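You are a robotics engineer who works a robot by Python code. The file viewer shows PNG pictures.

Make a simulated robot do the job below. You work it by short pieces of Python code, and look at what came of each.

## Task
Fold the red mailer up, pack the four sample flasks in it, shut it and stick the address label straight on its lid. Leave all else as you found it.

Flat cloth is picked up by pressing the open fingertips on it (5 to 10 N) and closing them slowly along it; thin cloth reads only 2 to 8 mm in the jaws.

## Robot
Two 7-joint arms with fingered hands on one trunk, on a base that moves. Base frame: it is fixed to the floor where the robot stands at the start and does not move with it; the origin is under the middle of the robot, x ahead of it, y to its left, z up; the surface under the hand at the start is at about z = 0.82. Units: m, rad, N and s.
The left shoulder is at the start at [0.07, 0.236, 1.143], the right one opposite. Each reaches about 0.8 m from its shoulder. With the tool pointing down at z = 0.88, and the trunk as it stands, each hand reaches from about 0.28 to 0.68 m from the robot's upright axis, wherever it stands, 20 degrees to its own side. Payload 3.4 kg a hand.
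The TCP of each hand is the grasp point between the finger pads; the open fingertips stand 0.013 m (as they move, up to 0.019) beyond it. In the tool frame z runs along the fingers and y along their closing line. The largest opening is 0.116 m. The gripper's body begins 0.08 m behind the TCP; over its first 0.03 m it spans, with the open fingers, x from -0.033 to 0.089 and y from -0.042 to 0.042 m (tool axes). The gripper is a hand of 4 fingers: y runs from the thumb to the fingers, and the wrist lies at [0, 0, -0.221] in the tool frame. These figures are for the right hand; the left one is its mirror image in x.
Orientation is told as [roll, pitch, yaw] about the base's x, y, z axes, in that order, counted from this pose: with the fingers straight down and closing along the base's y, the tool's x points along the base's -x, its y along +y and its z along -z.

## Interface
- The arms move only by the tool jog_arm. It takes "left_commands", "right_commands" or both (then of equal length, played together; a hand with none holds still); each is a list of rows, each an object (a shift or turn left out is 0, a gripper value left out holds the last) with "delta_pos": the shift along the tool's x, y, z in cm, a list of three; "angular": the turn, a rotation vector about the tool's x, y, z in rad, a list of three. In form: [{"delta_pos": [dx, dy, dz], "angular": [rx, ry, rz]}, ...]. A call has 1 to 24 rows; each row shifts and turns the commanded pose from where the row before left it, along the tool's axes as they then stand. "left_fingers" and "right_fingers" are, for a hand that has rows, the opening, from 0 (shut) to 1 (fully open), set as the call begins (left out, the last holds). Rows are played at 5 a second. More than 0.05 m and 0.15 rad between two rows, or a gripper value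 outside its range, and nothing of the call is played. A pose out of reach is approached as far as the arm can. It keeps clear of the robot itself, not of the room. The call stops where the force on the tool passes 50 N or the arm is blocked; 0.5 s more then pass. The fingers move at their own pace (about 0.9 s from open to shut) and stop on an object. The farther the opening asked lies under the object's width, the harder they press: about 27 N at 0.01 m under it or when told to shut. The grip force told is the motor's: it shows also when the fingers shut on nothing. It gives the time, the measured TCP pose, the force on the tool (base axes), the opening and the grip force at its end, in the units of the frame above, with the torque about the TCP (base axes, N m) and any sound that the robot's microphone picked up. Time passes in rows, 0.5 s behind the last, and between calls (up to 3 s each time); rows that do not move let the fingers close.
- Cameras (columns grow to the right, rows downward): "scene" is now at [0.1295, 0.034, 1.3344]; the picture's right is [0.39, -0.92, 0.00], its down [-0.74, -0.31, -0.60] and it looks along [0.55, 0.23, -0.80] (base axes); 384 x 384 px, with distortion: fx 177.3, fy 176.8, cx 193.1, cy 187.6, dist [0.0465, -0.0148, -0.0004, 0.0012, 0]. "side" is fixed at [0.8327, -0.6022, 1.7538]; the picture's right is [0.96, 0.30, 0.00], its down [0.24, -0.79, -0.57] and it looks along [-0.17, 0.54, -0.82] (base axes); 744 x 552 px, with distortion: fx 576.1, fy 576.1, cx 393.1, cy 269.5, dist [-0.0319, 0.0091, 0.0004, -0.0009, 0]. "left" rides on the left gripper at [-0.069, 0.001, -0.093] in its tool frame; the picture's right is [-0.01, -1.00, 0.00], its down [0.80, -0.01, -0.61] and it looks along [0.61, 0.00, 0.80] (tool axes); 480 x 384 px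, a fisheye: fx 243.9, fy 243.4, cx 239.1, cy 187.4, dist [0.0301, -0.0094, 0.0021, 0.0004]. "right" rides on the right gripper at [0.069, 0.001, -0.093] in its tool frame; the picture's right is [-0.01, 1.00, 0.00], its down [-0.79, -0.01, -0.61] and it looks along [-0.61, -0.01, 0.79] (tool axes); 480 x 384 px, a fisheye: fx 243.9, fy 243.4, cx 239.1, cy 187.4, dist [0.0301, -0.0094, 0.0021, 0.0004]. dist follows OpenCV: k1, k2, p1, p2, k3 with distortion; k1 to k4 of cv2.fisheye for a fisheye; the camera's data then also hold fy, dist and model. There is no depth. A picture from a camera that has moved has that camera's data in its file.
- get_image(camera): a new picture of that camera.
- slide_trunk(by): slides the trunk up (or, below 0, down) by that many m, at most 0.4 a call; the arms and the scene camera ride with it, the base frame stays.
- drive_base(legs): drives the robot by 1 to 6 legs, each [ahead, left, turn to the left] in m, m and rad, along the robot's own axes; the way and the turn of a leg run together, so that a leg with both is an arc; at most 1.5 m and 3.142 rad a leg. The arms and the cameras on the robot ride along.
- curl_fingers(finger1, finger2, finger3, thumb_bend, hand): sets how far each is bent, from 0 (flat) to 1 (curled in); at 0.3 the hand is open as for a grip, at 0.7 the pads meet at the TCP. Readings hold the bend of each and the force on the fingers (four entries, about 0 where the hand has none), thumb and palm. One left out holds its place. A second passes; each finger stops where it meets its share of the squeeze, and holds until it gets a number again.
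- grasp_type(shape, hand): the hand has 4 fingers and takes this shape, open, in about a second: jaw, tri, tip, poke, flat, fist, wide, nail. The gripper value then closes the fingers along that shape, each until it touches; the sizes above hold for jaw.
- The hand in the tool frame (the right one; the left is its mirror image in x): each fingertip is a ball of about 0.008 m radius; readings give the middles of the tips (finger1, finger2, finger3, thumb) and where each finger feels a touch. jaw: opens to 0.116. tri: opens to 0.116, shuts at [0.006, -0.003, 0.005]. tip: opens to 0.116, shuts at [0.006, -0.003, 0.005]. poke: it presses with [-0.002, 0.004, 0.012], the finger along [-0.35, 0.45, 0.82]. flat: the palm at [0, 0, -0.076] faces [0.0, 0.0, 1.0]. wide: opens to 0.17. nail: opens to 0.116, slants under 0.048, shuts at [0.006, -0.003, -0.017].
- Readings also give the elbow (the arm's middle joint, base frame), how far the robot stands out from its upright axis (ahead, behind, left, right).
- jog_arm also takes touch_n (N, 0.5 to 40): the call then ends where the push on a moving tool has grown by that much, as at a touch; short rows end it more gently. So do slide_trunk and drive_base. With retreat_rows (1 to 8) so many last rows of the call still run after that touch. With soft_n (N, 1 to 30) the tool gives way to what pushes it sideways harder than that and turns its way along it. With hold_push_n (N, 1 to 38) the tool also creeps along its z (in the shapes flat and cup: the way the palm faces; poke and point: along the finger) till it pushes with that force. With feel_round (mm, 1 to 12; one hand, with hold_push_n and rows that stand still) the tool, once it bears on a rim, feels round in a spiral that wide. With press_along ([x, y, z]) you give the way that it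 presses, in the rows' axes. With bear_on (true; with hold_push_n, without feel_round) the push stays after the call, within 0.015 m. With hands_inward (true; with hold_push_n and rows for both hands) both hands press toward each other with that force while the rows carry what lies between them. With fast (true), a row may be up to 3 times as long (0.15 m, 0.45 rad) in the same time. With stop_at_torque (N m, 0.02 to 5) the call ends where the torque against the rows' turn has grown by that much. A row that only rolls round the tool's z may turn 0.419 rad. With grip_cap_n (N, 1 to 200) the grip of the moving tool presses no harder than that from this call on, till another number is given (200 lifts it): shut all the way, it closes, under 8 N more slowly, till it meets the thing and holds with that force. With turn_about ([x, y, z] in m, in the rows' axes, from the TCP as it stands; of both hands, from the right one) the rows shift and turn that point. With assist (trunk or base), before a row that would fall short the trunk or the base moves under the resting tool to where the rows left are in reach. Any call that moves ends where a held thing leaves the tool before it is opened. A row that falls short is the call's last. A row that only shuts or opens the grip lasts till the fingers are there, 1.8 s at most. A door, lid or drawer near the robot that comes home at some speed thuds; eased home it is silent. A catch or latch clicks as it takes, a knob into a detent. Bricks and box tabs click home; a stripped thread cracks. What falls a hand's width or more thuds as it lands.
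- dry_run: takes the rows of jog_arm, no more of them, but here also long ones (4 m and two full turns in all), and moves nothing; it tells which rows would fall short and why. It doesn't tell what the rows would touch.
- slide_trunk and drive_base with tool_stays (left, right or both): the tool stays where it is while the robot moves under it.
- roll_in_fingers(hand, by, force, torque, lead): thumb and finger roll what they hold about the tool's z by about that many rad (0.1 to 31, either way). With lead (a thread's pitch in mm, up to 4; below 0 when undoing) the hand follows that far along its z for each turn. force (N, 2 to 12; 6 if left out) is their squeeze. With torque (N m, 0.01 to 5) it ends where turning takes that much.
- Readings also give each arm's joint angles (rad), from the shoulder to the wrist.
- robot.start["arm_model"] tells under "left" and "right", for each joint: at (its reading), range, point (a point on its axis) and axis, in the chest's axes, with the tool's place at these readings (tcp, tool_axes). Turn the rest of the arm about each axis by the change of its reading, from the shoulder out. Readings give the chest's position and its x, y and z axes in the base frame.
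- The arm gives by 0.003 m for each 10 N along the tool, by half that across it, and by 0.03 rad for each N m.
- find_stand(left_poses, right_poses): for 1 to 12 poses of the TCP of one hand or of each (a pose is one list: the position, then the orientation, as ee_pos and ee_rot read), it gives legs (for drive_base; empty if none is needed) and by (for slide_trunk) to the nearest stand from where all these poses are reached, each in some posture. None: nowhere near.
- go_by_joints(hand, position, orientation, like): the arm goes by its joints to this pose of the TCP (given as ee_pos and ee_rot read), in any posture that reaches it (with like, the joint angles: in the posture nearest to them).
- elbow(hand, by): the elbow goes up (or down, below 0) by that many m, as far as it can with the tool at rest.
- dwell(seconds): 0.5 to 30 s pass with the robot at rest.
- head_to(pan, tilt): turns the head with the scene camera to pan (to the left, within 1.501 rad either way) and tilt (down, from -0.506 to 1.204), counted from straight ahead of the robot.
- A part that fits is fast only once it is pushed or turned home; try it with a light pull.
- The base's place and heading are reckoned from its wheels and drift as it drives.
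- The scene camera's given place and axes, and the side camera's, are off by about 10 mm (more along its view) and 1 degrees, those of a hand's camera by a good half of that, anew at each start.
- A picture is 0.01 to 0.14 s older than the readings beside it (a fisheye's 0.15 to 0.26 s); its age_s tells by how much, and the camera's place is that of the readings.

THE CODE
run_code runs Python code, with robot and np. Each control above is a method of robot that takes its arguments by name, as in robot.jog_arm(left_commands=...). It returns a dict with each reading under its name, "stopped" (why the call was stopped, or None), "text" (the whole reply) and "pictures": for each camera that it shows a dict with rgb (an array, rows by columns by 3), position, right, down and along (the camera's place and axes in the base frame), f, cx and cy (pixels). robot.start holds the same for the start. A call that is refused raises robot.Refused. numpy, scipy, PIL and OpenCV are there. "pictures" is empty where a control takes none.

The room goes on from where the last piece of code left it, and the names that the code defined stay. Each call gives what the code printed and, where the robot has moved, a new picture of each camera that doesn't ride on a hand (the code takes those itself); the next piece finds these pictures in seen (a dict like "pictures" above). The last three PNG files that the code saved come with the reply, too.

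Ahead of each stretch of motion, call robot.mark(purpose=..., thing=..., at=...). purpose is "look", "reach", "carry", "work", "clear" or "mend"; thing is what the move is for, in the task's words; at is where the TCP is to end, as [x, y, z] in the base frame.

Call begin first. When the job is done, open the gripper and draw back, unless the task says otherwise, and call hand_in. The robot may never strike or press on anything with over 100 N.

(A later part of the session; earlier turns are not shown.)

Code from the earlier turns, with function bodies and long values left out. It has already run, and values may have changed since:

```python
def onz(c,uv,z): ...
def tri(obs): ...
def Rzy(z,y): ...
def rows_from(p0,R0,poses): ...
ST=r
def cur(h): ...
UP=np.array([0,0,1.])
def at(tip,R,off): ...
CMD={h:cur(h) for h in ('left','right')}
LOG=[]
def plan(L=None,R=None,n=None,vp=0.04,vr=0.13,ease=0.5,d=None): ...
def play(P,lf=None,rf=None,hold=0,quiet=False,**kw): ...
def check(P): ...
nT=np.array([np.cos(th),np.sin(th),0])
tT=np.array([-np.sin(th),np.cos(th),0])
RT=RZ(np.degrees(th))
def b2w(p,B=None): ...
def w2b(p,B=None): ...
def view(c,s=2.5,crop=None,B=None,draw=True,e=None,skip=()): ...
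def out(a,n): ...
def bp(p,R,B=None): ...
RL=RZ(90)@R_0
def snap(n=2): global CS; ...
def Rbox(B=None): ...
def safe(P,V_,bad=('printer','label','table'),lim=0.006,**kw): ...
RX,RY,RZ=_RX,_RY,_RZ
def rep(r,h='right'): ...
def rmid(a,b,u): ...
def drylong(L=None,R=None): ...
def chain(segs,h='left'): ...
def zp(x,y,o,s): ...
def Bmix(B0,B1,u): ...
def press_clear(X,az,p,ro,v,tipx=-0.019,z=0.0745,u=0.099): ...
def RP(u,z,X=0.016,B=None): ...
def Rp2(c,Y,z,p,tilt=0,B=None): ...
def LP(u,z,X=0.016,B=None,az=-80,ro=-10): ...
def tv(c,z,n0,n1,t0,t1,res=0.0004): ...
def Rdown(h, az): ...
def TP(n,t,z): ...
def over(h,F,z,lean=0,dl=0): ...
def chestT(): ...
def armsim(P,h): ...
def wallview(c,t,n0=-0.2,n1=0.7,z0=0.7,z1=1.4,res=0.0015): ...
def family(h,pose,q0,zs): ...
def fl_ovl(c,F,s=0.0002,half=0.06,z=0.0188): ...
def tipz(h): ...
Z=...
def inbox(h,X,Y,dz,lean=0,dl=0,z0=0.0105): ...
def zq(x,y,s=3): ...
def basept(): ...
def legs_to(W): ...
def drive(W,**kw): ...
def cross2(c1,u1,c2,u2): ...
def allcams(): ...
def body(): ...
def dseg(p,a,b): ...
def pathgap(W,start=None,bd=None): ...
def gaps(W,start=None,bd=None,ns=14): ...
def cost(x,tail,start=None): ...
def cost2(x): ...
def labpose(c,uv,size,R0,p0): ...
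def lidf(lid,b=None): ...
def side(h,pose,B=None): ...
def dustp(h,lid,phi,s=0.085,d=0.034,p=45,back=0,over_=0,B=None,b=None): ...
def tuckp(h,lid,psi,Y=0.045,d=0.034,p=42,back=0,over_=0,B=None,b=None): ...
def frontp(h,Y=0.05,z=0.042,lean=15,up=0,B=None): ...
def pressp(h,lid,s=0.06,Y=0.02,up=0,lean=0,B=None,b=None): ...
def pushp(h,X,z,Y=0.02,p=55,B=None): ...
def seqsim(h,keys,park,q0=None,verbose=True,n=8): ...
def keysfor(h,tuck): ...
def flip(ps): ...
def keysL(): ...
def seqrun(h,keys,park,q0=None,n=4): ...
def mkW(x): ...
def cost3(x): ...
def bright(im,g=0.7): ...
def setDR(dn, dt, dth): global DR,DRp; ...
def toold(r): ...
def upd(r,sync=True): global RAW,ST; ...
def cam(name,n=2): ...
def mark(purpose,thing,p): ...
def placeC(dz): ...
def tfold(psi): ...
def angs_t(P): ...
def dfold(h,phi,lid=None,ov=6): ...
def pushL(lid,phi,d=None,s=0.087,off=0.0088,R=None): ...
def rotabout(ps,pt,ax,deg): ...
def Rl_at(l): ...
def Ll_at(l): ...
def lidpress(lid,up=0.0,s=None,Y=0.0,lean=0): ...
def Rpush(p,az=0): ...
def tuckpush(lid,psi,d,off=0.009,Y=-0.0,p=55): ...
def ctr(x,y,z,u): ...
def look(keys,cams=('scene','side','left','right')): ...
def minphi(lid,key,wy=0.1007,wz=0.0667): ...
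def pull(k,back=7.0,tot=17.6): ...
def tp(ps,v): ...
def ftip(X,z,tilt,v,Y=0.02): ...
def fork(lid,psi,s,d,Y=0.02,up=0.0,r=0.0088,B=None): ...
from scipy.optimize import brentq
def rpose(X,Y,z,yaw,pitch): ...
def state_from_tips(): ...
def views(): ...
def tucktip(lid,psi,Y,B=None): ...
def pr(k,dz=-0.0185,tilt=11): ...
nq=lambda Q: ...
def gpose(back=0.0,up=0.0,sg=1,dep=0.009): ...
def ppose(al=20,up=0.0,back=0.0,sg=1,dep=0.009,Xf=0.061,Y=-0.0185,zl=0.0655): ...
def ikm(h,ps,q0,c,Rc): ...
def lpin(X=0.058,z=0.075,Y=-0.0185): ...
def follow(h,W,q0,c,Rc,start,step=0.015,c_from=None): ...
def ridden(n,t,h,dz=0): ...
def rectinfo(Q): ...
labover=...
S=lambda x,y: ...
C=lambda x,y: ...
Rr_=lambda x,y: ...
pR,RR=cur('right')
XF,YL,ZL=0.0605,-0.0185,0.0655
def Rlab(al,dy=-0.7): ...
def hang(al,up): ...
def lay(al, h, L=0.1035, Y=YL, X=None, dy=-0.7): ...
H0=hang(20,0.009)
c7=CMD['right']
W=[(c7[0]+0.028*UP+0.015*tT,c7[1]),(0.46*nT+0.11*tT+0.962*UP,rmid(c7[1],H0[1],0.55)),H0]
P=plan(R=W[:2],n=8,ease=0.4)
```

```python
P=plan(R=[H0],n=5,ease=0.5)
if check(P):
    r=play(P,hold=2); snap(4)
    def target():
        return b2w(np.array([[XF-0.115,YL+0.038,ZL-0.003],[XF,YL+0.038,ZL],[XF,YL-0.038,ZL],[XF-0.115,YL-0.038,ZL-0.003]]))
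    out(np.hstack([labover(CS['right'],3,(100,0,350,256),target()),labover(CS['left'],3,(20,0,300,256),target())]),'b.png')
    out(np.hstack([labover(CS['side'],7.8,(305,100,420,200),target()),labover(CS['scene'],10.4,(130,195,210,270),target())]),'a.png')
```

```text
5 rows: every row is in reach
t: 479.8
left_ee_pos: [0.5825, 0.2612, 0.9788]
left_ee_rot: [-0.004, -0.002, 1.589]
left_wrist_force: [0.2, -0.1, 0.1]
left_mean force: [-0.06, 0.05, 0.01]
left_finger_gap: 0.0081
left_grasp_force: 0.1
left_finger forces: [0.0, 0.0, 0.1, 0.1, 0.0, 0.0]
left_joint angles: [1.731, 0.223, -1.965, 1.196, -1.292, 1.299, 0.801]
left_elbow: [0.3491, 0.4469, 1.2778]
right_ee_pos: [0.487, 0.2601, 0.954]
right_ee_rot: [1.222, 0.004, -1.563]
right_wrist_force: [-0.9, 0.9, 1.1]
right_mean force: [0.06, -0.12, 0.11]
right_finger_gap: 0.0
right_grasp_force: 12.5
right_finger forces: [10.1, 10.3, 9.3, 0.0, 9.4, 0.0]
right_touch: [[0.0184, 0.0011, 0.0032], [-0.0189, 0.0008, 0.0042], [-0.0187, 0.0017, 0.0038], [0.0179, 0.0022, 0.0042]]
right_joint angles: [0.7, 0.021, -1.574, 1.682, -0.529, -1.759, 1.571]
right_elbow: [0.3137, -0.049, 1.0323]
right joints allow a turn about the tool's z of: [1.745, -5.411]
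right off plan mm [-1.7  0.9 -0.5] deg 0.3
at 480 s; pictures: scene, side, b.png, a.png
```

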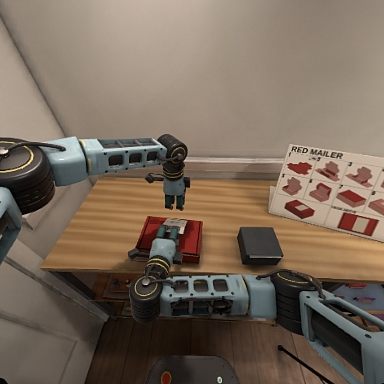

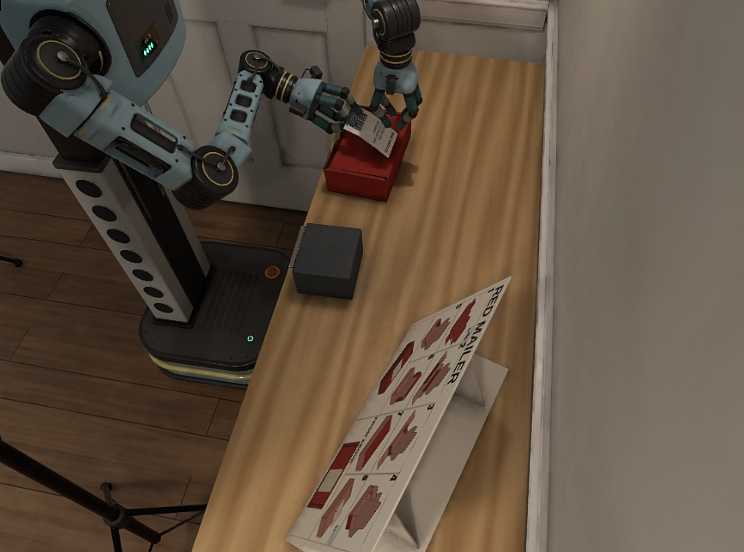

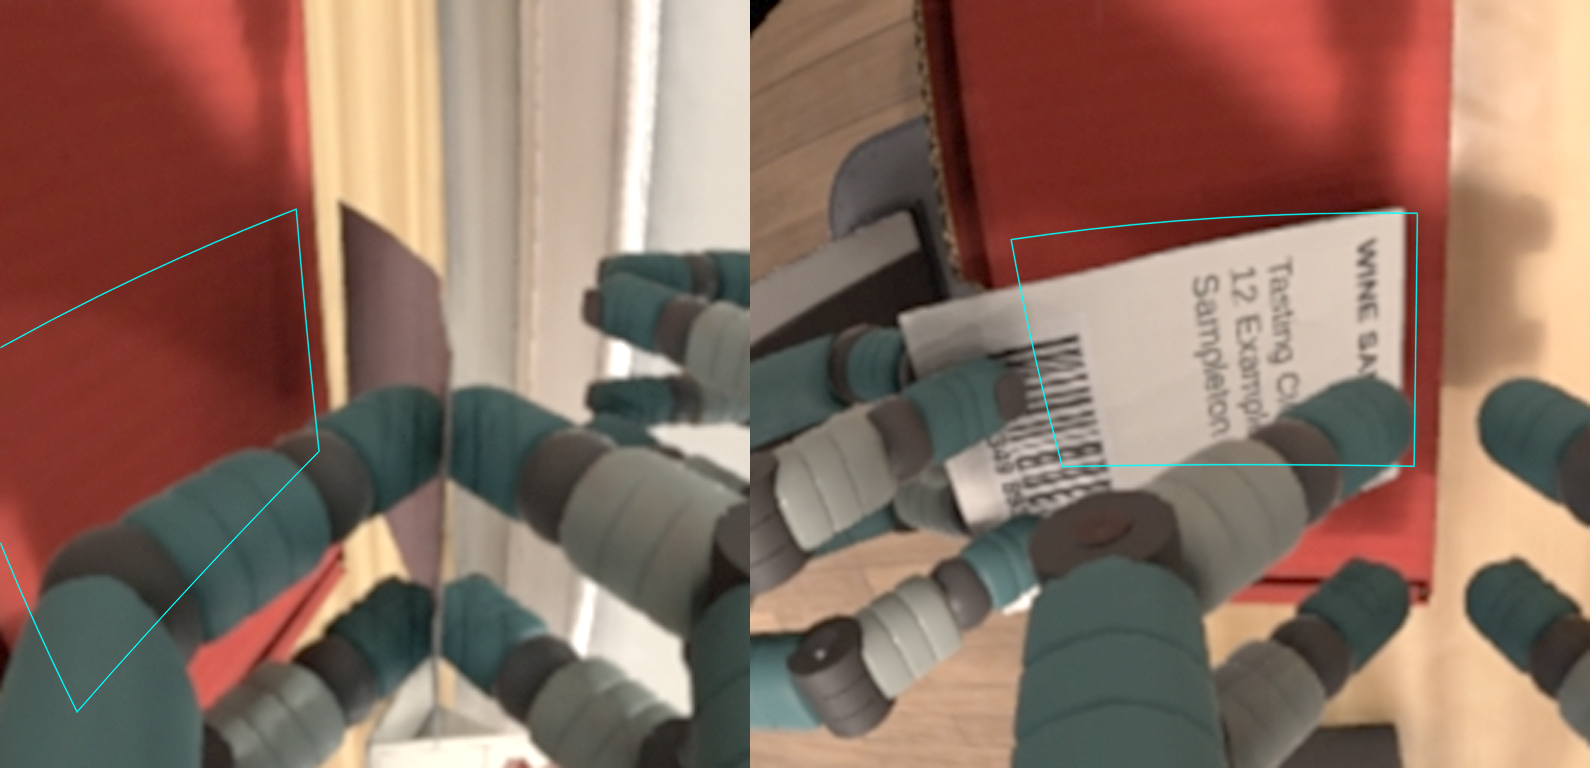

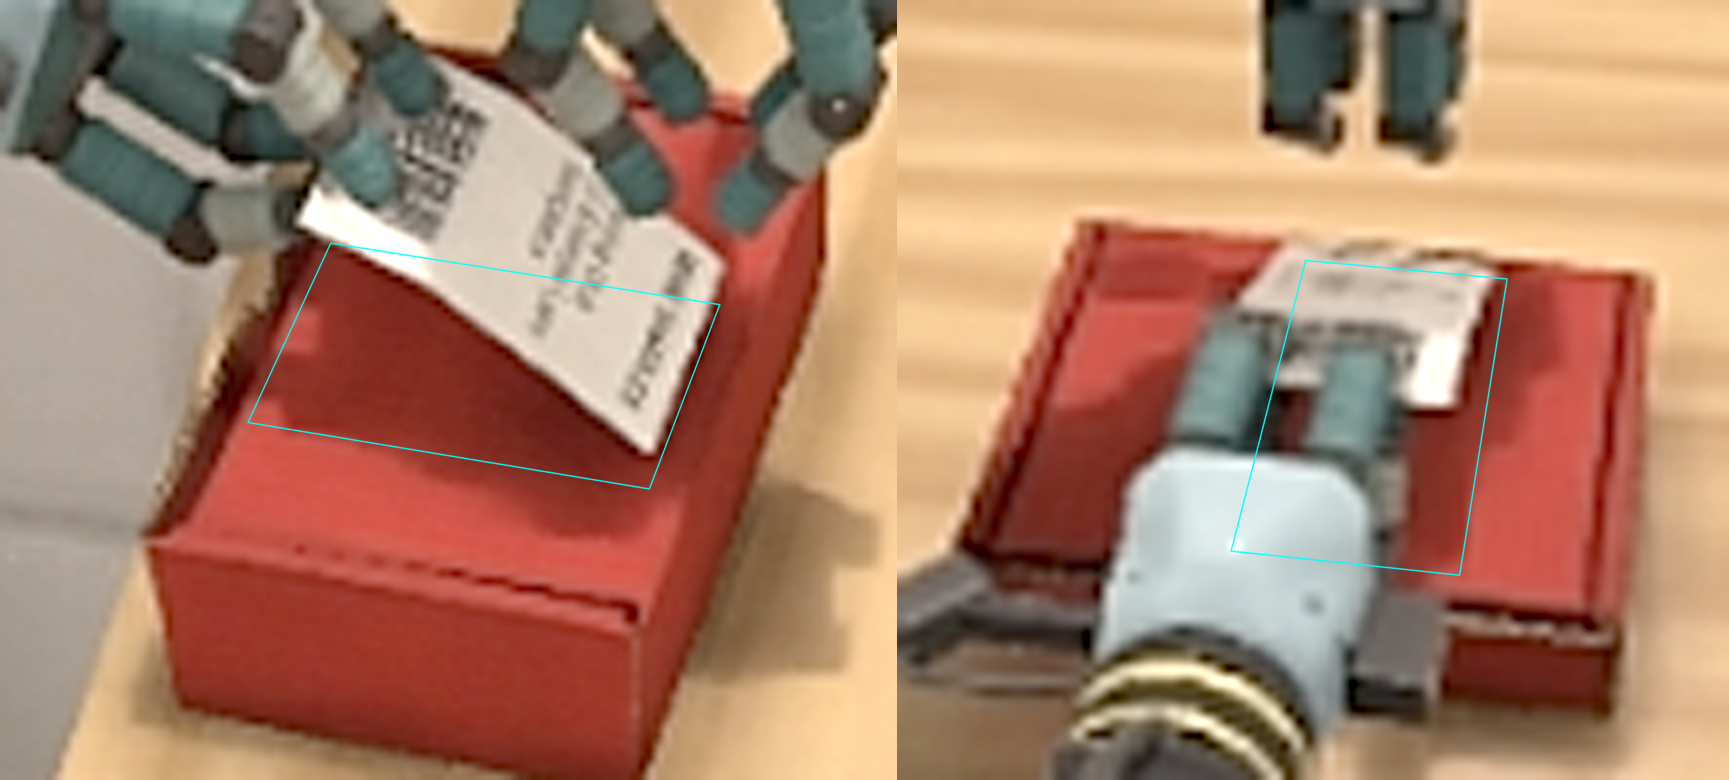

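```python
Lq=lambda x,y:zp(x-750,y,(20,0),3); Rq=lambda x,y:zp(x,y,(100,0),3); Sq=lambda x,y:zp(x,y,(305,100),7.8)
pFL,e=tri([(CS['left'],Lq(1402,209)),(CS['right'],Rq(339,200)),(CS['side'],Sq(727,263))]); print('far-left',(w2b(pFL)*1000).round(1),e)
pFR,e=tri([(CS['left'],Lq(1398,478)),(CS['side'],Sq(652,455))]); print('far-right',(w2b(pFR)*1000).round(1),e)
zf=pFL[2]
print('far edge, left cam',(w2b(onz(CS['left'],np.array([Lq(1402,209),Lq(1402,380),Lq(1398,478)]),zf))*1000).round(1))
print('lid rear edge',(w2b(onz(CS['left'],np.array([Lq(1452,2),Lq(1448,200),Lq(1440,400),Lq(1429,580)]),0.8875))*1000).round(1))
print('lid front edge',(w2b(onz(CS['left'],np.array([Lq(953,2),Lq(968,150),Lq(993,280)]),0.884))*1000).round(1))
p,R=cur('right'); print('tool',((pFL-p)@R*1000).round(1),((pFR-p)@R*1000).round(1), 'hand yaw',np.degrees(np.arctan2(*(R[:,2]@Rbox())[[1,0]])), 'tool x', (R[:,0]@Rbox()).round(4))
pNL,e=tri([(CS['left'],Lq(898,315)),(CS['right'],Rq(452,355))]); print('near-left',(w2b(pNL)*1000).round(1),e)
pNR,e=tri([(CS['left'],Lq(1003,612)),(CS['side'],Sq(297,220))]); print('near-right',(w2b(pNR)*1000).round(1),e)
```

```text
far-left [59.3 22.5 78.5] [2.6, 0.6, 2.5]
far-right [ 58.3 -54.2  75.7] [2.5, 2.5]
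far edge, left cam [[ 56.7  22.7  78.5]
 [ 56.9 -22.7  78.5]
 [ 55.9 -53.1  78.5]]
lid rear edge [[  68.2   74.1   65.7]
 [  68.3   23.1   65.7]
 [  67.8  -34.4   65.7]
 [  66.2 -100.7   65.7]]
lid front edge [[-62.9  90.9  62.2]
 [-63.8  47.6  62.2]
 [-63.3   7.9  62.2]]
tool [ 39.  -20.3 101.6] [-37.8 -22.8 102.1] hand yaw -0.4530215724988601 tool x [0.0094 0.9999 0.004 ]
near-left [-39.   22.3 139.8] [0.1, 0.1]
near-right [-37.2 -53.4 137.4] [2.2, 2.2]
at 480 s; pictures: none, as the robot has not moved
```

```python
c8=CMD['right']; off=Rbox()@np.array([0.002,-0.002,0])
K1=(c8[0]+Rbox()@np.array([0.0028,-0.0025,-0.0115]),c8[1])
def layo(al,h): p,R=lay(al,h,L=0.1005,Y=YL-0.0011); return p+Rbox()@np.array([0.001,-0.001,0.0005]),R
K2=layo(25,0.041); K3=layo(33,0.029)
for k in (c8,K1,K2,K3): print((w2b(k[0]+0.005*k[1][:,2])*1000).round(1))
P=chain([([K1],dict(n=3,ease=0.3)),([K2,K3],dict(n=6,ease=0.4))],'right')
if check(P):
    safe(P,{'left':0.08,'right':0.0},show=0.01)
    r=play(P,hold=2,touch_n=4); snap(4)
    out(np.hstack([labover(CS['right'],3,(100,0,350,256),target()),labover(CS['left'],3,(20,0,300,256),target())]),'b.png')
    out(np.hstack([labover(CS['side'],7.8,(305,100,420,200),target()),labover(CS['scene'],10.4,(130,195,210,270),target())]),'a.png')
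```

```text
[-23.2 -16.9 131. ]
[-20.4 -19.4 119.5]
[-29.1 -18.9 107. ]
[-33.2 -18.9  95. ]
9 rows: every row is in reach
{'hands': (0.0373, 0, 'f+cmid', 'f+cmid'), 'r f:f-cmid': (0.0069, 8), 'r f:f-omid': (0.0039, 8)}
t: 482.3
left_ee_pos: [0.5825, 0.2612, 0.9788]
left_ee_rot: [-0.004, -0.002, 1.589]
left_wrist_force: [-1.1, 0.5, 0.5]
left_mean force: [0.03, 0.31, -0.34]
left_finger_gap: 0.0081
left_grasp_force: 0.1
left_finger forces: [0.0, 0.0, 0.0, 0.0, 0.0, 0.0]
left_joint angles: [1.731, 0.223, -1.965, 1.196, -1.292, 1.299, 0.801]
left_elbow: [0.3491, 0.4469, 1.2778]
right_ee_pos: [0.478, 0.2575, 0.9203]
right_ee_rot: [0.992, -0.003, -1.566]
right_wrist_force: [-0.4, -0.8, -0.2]
right_mean force: [0.16, -0.02, 0.11]
right_finger_gap: 0.0
right_grasp_force: 11.5
right_finger forces: [10.2, 10.4, 9.4, 0.1, 9.4, 0.0]
right_touch: [[0.0192, 0.0016, 0.0026], [-0.0199, 0.0017, 0.0038], [-0.0185, 0.0003, 0.0043], [0.0184, 0.0024, 0.0039]]
right_joint angles: [0.639, 0.024, -1.475, 1.691, -0.363, -1.724, 1.508]
right_elbow: [0.3012, -0.0487, 1.0251]
right joints allow a turn about the tool's z of: [1.745, -4.887]
right off plan mm [-1.2  0.5  0.8] deg 0.2
at 482 s; pictures: scene, side, b.png, a.png
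```

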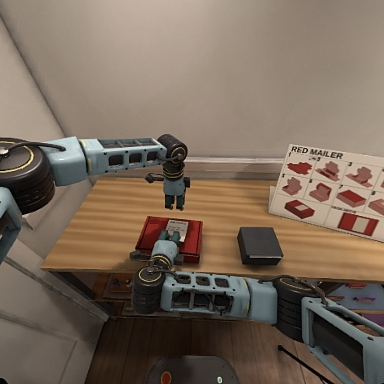

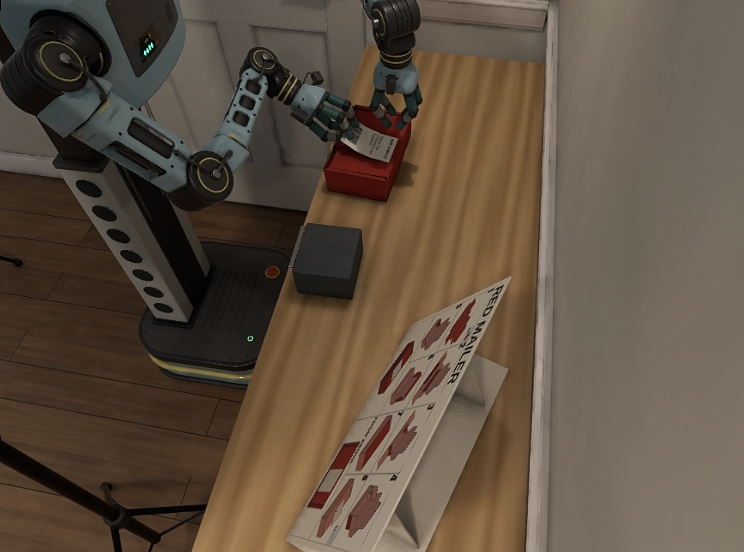

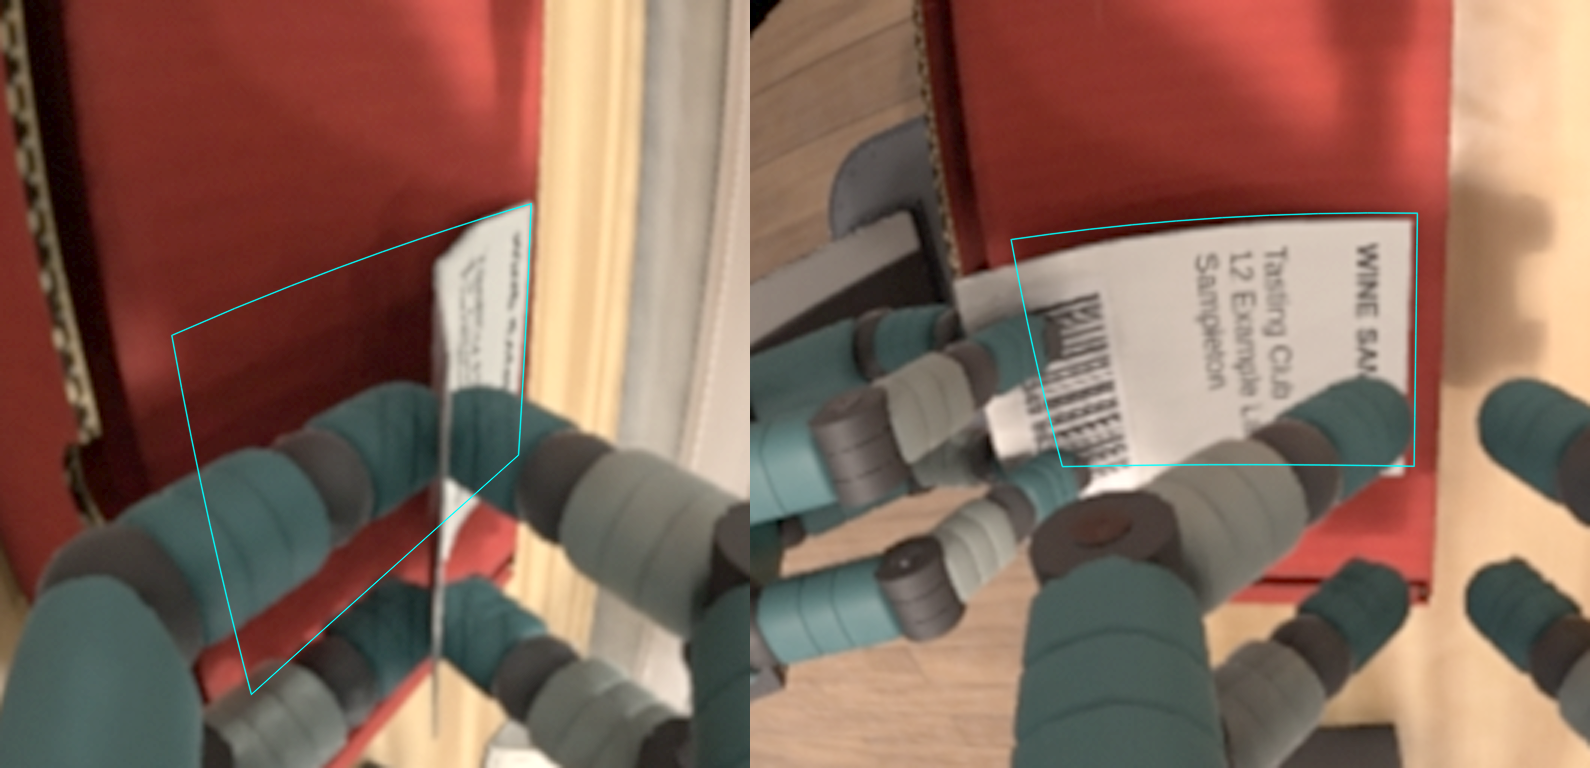

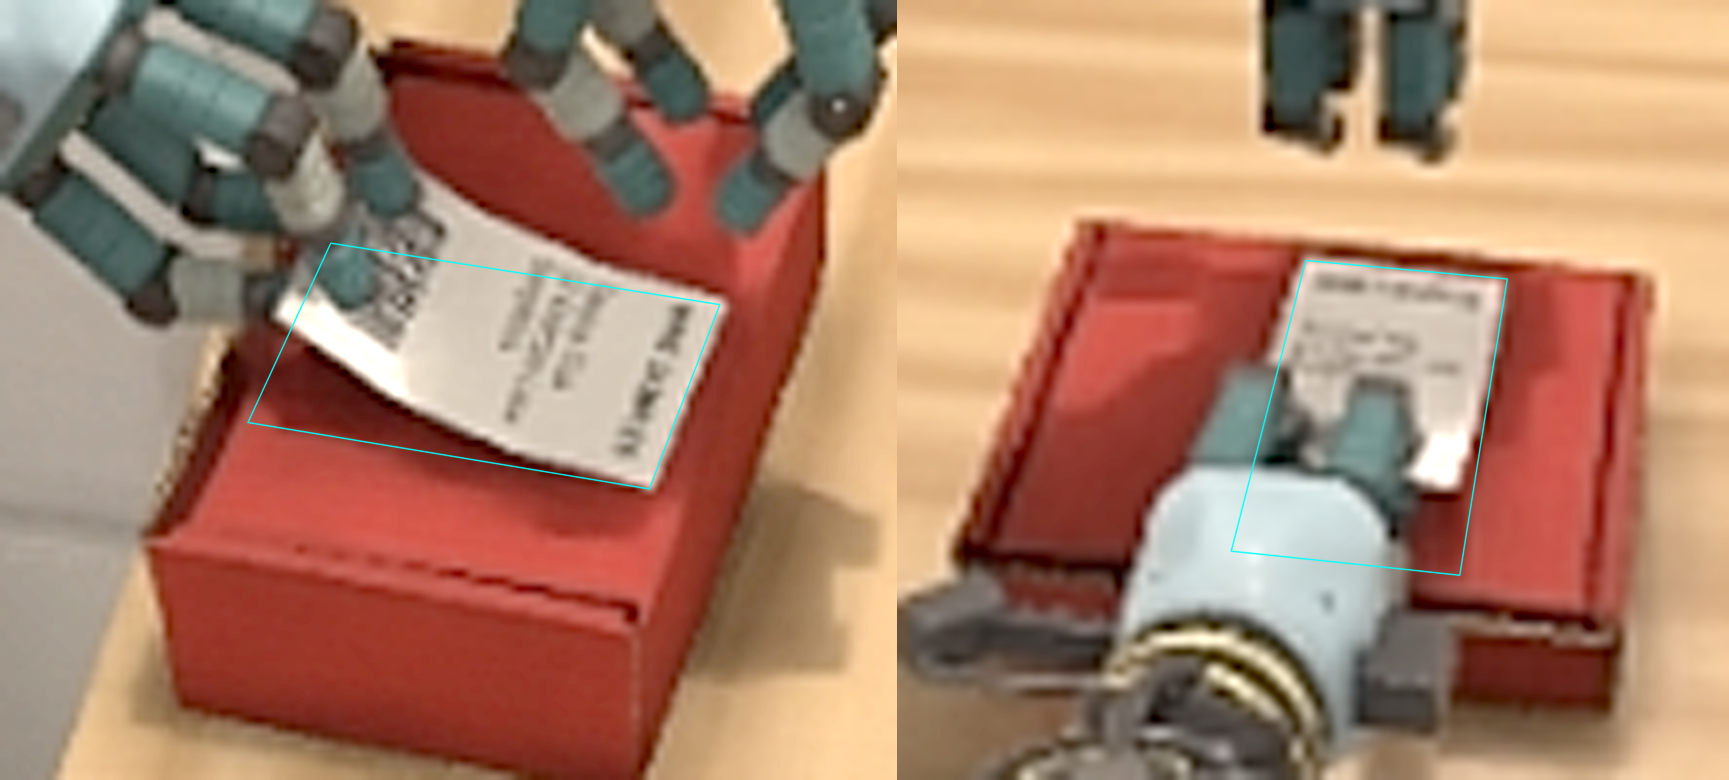

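```python
def lpress(X,z,Y=-0.019,tilt=-1.0): return bp(*at([X,Y,z],RY(tilt)@RL,[0,0,0.005]))
A1=lpress(0.041,0.084); A2=lpress(0.041,0.068)
P=plan(L=[A1],n=4); P2=chain([([A1],dict(n=4)),([A2],dict(n=4,ease=0))])
if check(P2) and safe(P2,{'left':0.08,'right':0.0},show=0.001):
    mark('work','address label',lpress(0.041,0.073)[0])
    r=play(P,quiet=True); r=play(plan(L=[A2],n=4,ease=0),hold=1,touch_n=8); rep(ST,'left'); snap(4)
    out(np.hstack([labover(CS['right'],3,(100,0,350,256),target()),labover(CS['left'],2,(30,0,450,384),target())]),'b.png')
    out(np.hstack([labover(CS['side'],7.8,(305,100,420,200),target()),labover(CS['scene'],10.4,(130,195,210,270),target())]),'a.png')
```

```text
8 rows: every row is in reach
{'hands': (0.005, 7, 'f+cmid', 'f+ctip'), 'l lid:f+ctip': (-0.0057, 7), 'l lid:f-ctip': (-0.0058, 7), 'l lid:f+otip': (-0.0057, 7), 'l lid:f-otip': (-0.0058, 7), 'l lid:f+cmid': (0.0009, 7), 'l lid:f-cmid': (0.0007, 7), 'l lid:f+omid': (0.0009, 7), 'l lid:f-omid': (0.0007, 7)}
at 482 s; pictures: scene, side
```

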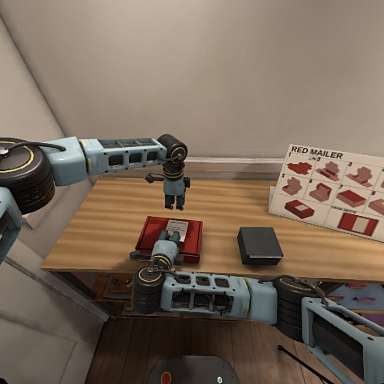

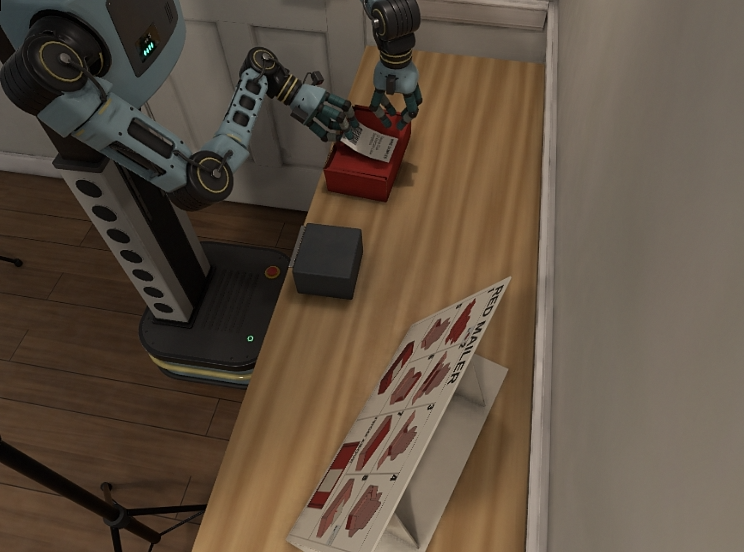

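```python
A1=lpress(0.047,0.084,tilt=0.5); A2=lpress(0.047,0.068,tilt=0.5)
P=plan(L=[A1],n=4); P2=chain([([A1],dict(n=4)),([A2],dict(n=4,ease=0))])
safe(P2,{'left':0.03,'right':0.1},show=-0.01)
if check(P2) and safe(P2,{'left':0.03,'right':0.0},show=-0.01):
    mark('work','address label',lpress(0.047,0.073)[0])
    r=play(P,lf=0.03,quiet=True); r=play(plan(L=[A2],n=4,ease=0),hold=1,touch_n=8); rep(ST,'left'); snap(4)
    out(np.hstack([labover(CS['right'],3,(100,0,350,256),target()),labover(CS['left'],2,(30,0,450,384),target())]),'b.png')
    out(np.hstack([labover(CS['side'],7.8,(305,100,420,200),target()),labover(CS['scene'],10.4,(130,195,210,270),target())]),'a.png')
```

```text
{'hands': (0.01, 6, 'f+cmid', 'f+ctip')}
8 rows: every row is in reach
{'hands': (0.0132, 7, 'f+cmid', 'f+ctip')}
STOPPED: stopped in row 5 (left hand): the force on the tool changed by as much as was asked; the commanded pose now lies on the row's line, as far along as the tool got
t: 486.0
left_ee_pos: [0.5638, 0.257, 0.9021]
left_ee_rot: [0.005, -0.002, 1.587]
left_wrist_force: [0.0, -0.2, 1.9]
left_finger_gap: 0.0032
left_grasp_force: 0.0
left_finger forces: [0.0, 0.0, 0.4, 0.0, 1.6, 0.0]
left_touch: [-, -, [0.0192, -0.0101, 0.014], [-0.015, -0.0099, 0.0144]]
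left_joint angles: [1.606, 0.215, -2.025, 1.216, -1.37, 1.169, 0.848]
left_elbow: [0.3549, 0.4456, 1.2425]
right_ee_pos: [0.4782, 0.2575, 0.9202]
right_ee_rot: [0.993, -0.004, -1.565]
right_wrist_force: [0.7, 0.5, -0.1]
right_finger_gap: 0.0
right_grasp_force: 12.0
right_finger forces: [9.4, 10.8, 9.3, 0.1, 10.2, 0.0]
right_touch: [[0.0192, 0.0014, 0.0029], [-0.0181, 0.0012, 0.0037], [-0.0192, 0.0014, 0.0024], [0.0178, 0.0015, 0.0037]]
right_joint angles: [0.639, 0.024, -1.475, 1.689, -0.363, -1.726, 1.508]
right_elbow: [0.3012, -0.0487, 1.0251]
left joints allow a turn about the tool's z of: [3.84, -2.269]
stopped in row 5 (left hand): the force on the tool changed by as much as was asked; the commanded pose now lies on the row's line, as far along as the tool got
left off plan mm [ 0.2 -1.2  7.3] deg 0.2
left tips [[36.8, -1.0, 75.8], [38.0, -39.0, 76.1], [55.9, -38.9, 74.6], [56.1, -1.1, 75.8]] F [-0.  -0.2  1.9] [0.69, 0.69, 0.69, 0.69]
at 486 s; pictures: scene, side, b.png, a.png
```

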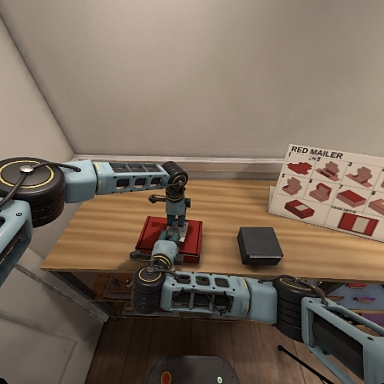

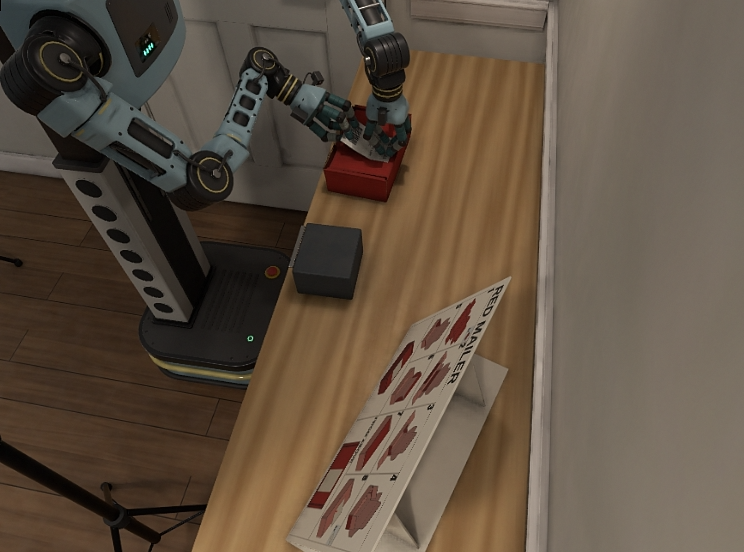

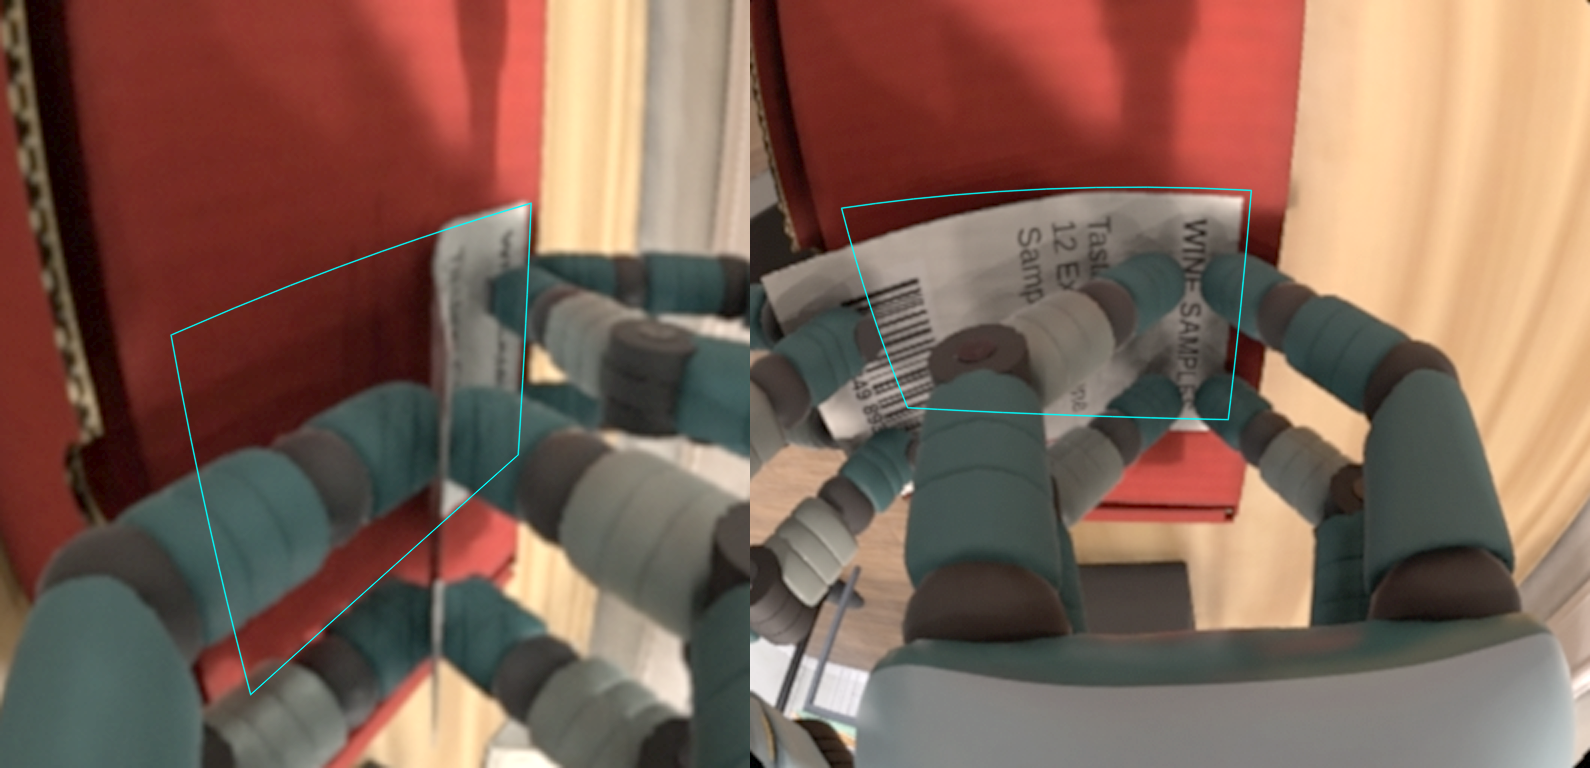

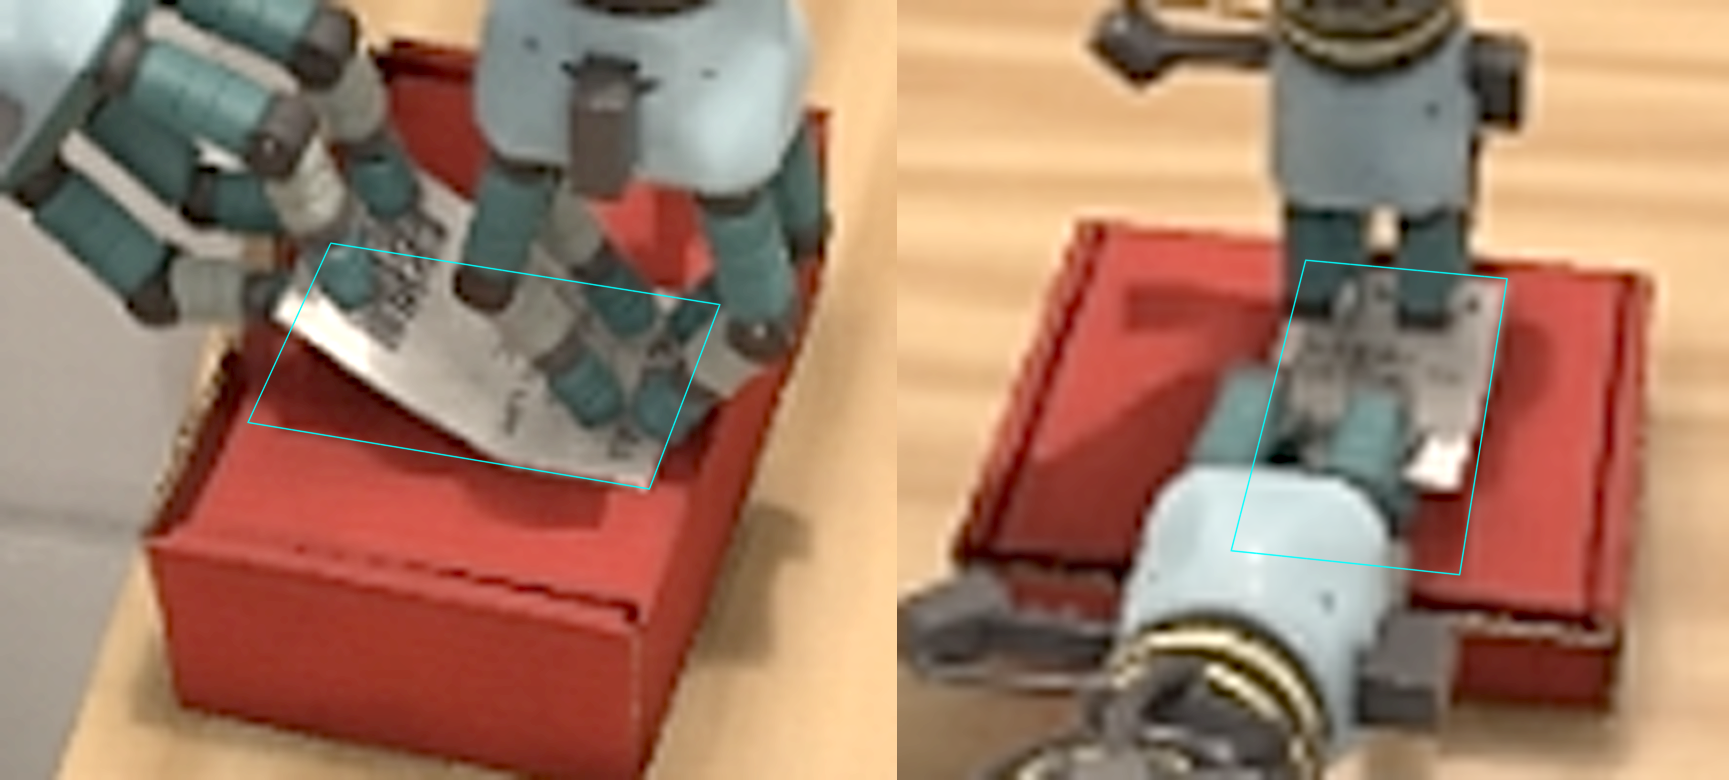

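```python
c9=CMD['right']; zb=c9[1][:,2]; cl=CMD['left']
WR=[(c9[0]-0.045*zb,c9[1])]
P=plan(L=[(cl[0]-0.0012*UP,cl[1])],R=WR,n=5,ease=0.5)
if check(P):
    safe(P,{'left':0.03,'right':0.1},show=0.005)
    mark('clear','address label',WR[-1][0])
    r=upd(robot.jog_arm(left_commands=rows_from(*cl,[(cl[0]-0.0012*UP,cl[1])]),right_commands=Z,right_fingers=0.1),False); CMD['left']=(cl[0]-0.0012*UP,cl[1]); print(r['stopped'],r['right_finger_gap'],r['left_wrist_force'])
    r=play(plan(R=WR,n=4),hold=1); rep(ST,'left'); snap(4)
    out(np.hstack([labover(CS['right'],3,(100,0,350,256),target()),labover(CS['left'],2,(30,0,450,384),target())]),'b.png')
    out(np.hstack([labover(CS['side'],7.8,(305,100,420,200),target()),labover(CS['scene'],10.4,(130,195,210,270),target())]),'a.png')
```

```text
5 rows: every row is in reach
{'l lid:f+ctip': (0.0005, 4), 'l lid:f-ctip': (-0.0001, 4), 'l lid:f+otip': (0.0004, 4), 'l lid:f-otip': (-0.0001, 4), 'hands': (0.0158, 0, 'f+cmid', 'f+ctip')}
None 0.0133 [-0.3, -0.01, 4.3]
t: 488.5
left_ee_pos: [0.5647, 0.2572, 0.9021]
left_ee_rot: [0.008, 0.0, 1.588]
left_wrist_force: [-0.6, -0.6, 3.1]
left_finger_gap: 0.0045
left_grasp_force: 0.3
left_finger forces: [0.3, 2.3, 0.0, 0.1, 0.0, 0.1]
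left_touch: [-, [0.0183, 0.0096, 0.0144], -, -]
left_joint angles: [1.602, 0.211, -2.025, 1.206, -1.368, 1.169, 0.843]
left_elbow: [0.3505, 0.4441, 1.2383]
right_ee_pos: [0.4403, 0.2574, 0.9446]
right_ee_rot: [0.993, -0.002, -1.565]
right_wrist_force: [0.1, 0.7, -0.1]
right_finger_gap: 0.0098
right_grasp_force: 1.0
right_finger forces: [0.0, 0.0, 1.0, 0.1, 0.9, 0.1]
right_touch: [-, -, [-0.0184, -0.0046, 0.0039], [0.019, -0.0055, 0.005]]
right_joint angles: [0.611, 0.002, -1.503, 1.803, -0.403, -1.857, 1.478]
right_elbow: [0.295, -0.0437, 1.0165]
right joints allow a turn about the tool's z of: [1.745, -4.887]
right off plan mm [-1.2  0.6  0.6] deg 0.2
left tips [[37.7, -0.9, 75.8], [39.1, -39.6, 75.1], [57.0, -39.1, 75.8], [57.9, -2.1, 76.3]] F [-0.6 -0.6  3.1] [0.69, 0.69, 0.69, 0.68]
at 489 s; pictures: scene, side, b.png, a.png
```

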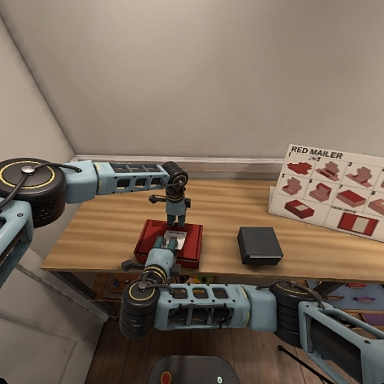

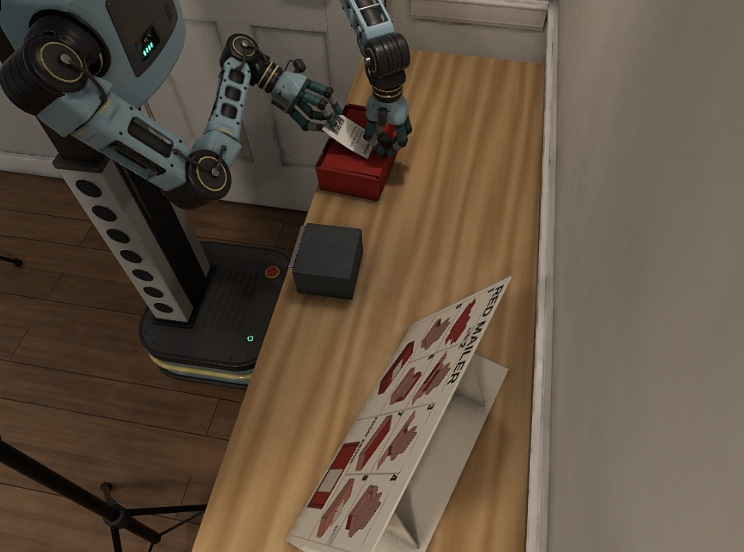

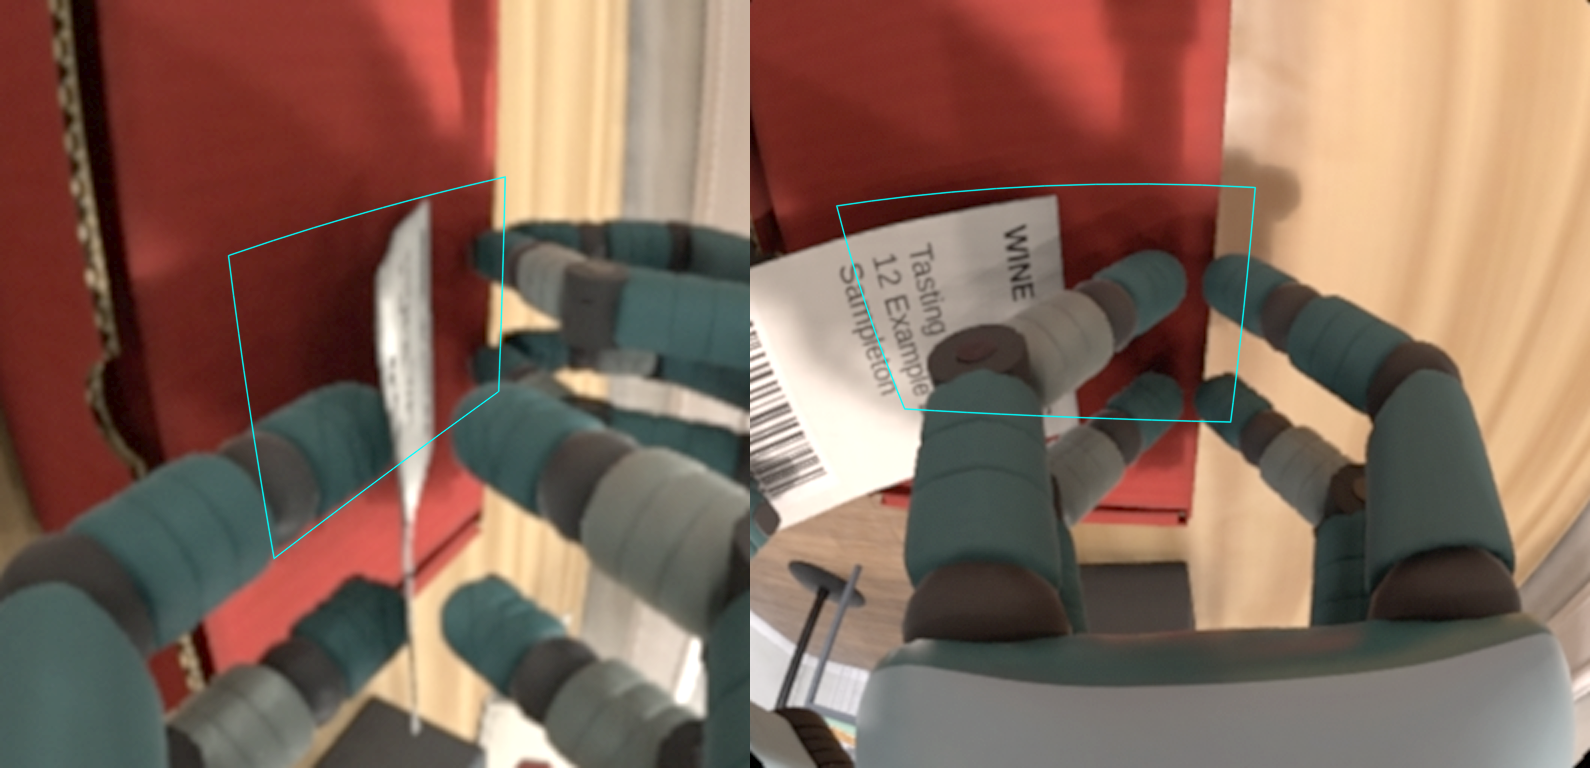

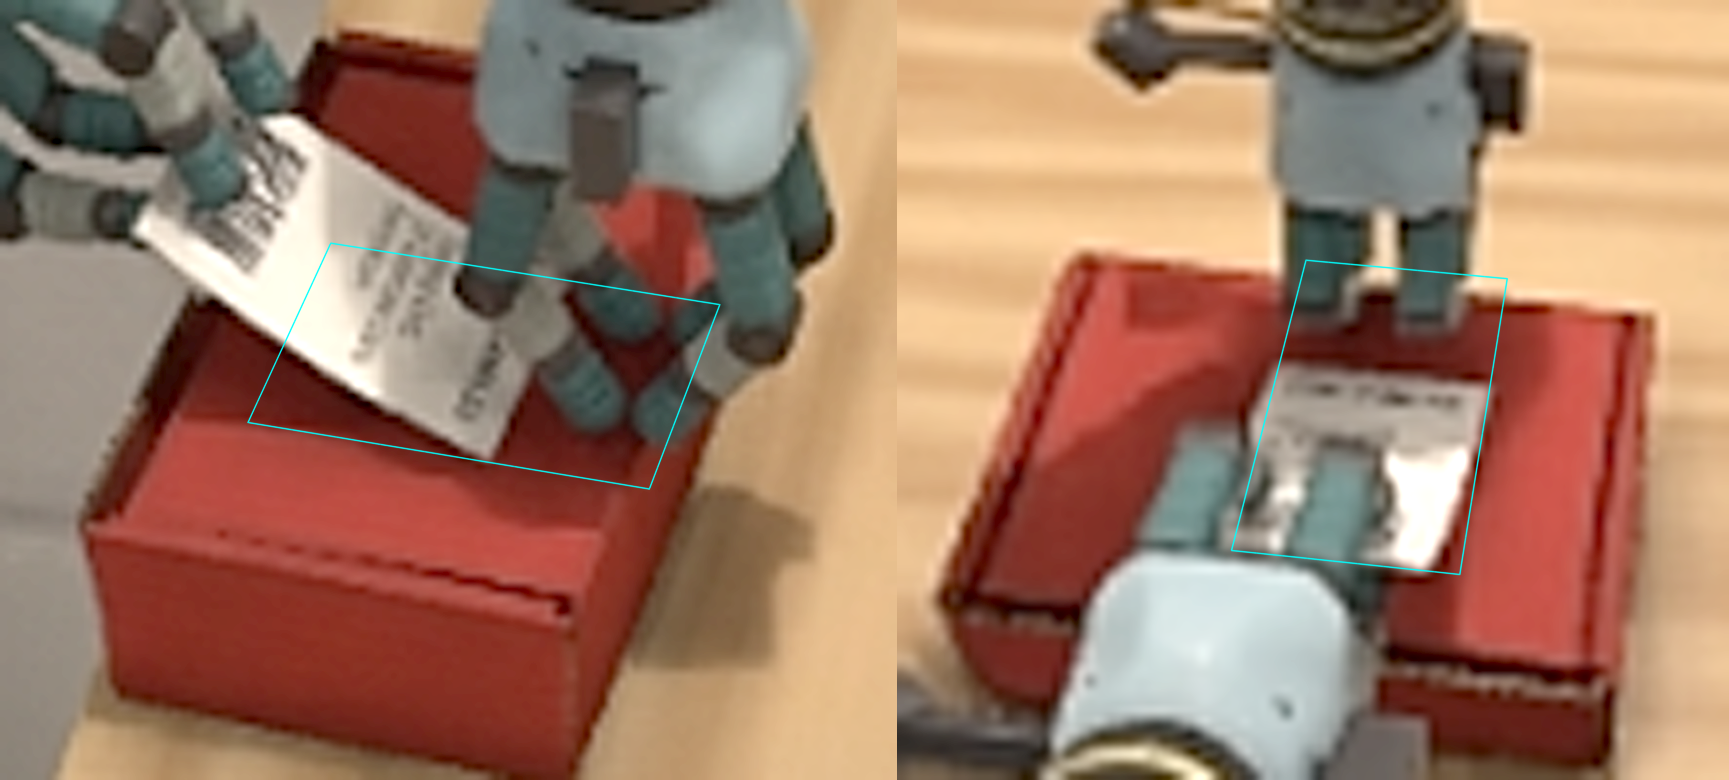

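```python
for r in LOG[-3:]:
    print(r['t'],{k:r.get(k) for k in ('right_finger forces','right_touch','right_finger_gap','right_bend','right_wrist_force','left_finger forces','left_wrist_force')}, [l for l in r['text'].split('\n') if 'sound' in l or 'heard' in l or 'click' in l])
out(np.hstack([bright(view(CS['left'],2.2,(0,0,360,300),draw=False)),bright(view(CS['right'],4,(160,40,320,205),draw=False))]),'b.png')
out(np.hstack([bright(view(CS['side'],8,(305,100,420,205),draw=False)),bright(view(CS['scene'],11.2,(130,200,210,275),draw=False))]),'a.png')
```

```text
486.0 {'right_finger forces': [9.4, 10.8, 9.3, 0.1, 10.2, 0.0], 'right_touch': [[0.0192, 0.0014, 0.0029], [-0.0181, 0.0012, 0.0037], [-0.0192, 0.0014, 0.0024], [0.0178, 0.0015, 0.0037]], 'right_finger_gap': 0.0, 'right_bend': [0.71, 0.71, 0.72, 0.7], 'right_wrist_force': [0.69, 0.51, -0.1], 'left_finger forces': [0.0, 0.0, 0.4, 0.0, 1.6, 0.0], 'left_wrist_force': [0.0, -0.2, 1.9]} []
486.9 {'right_finger forces': [0.0, 0.0, 1.5, 0.0, 1.5, 0.0], 'right_touch': [None, None, [-0.0177, -0.006, 0.0034], [0.0183, -0.0071, 0.0032]], 'right_finger_gap': 0.0133, 'right_bend': [0.66, 0.67, 0.67, 0.66], 'right_wrist_force': [2.29, 0.35, -0.6], 'left_finger forces': [0.0, 0.1, 0.0, 0.1, 3.7, 0.0], 'left_wrist_force': [-0.3, -0.01, 4.3]} []
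488.5 {'right_finger forces': [0.0, 0.0, 1.0, 0.1, 0.9, 0.1], 'right_touch': [None, None, [-0.0184, -0.0046, 0.0039], [0.019, -0.0055, 0.005]], 'right_finger_gap': 0.0098, 'right_bend': [0.68, 0.68, 0.68, 0.66], 'right_wrist_force': [0.09, 0.7, -0.1], 'left_finger forces': [0.3, 2.3, 0.0, 0.1, 0.0, 0.1], 'left_wrist_force': [-0.59, -0.61, 3.1]} []
at 489 s; pictures: b.png, a.png
```

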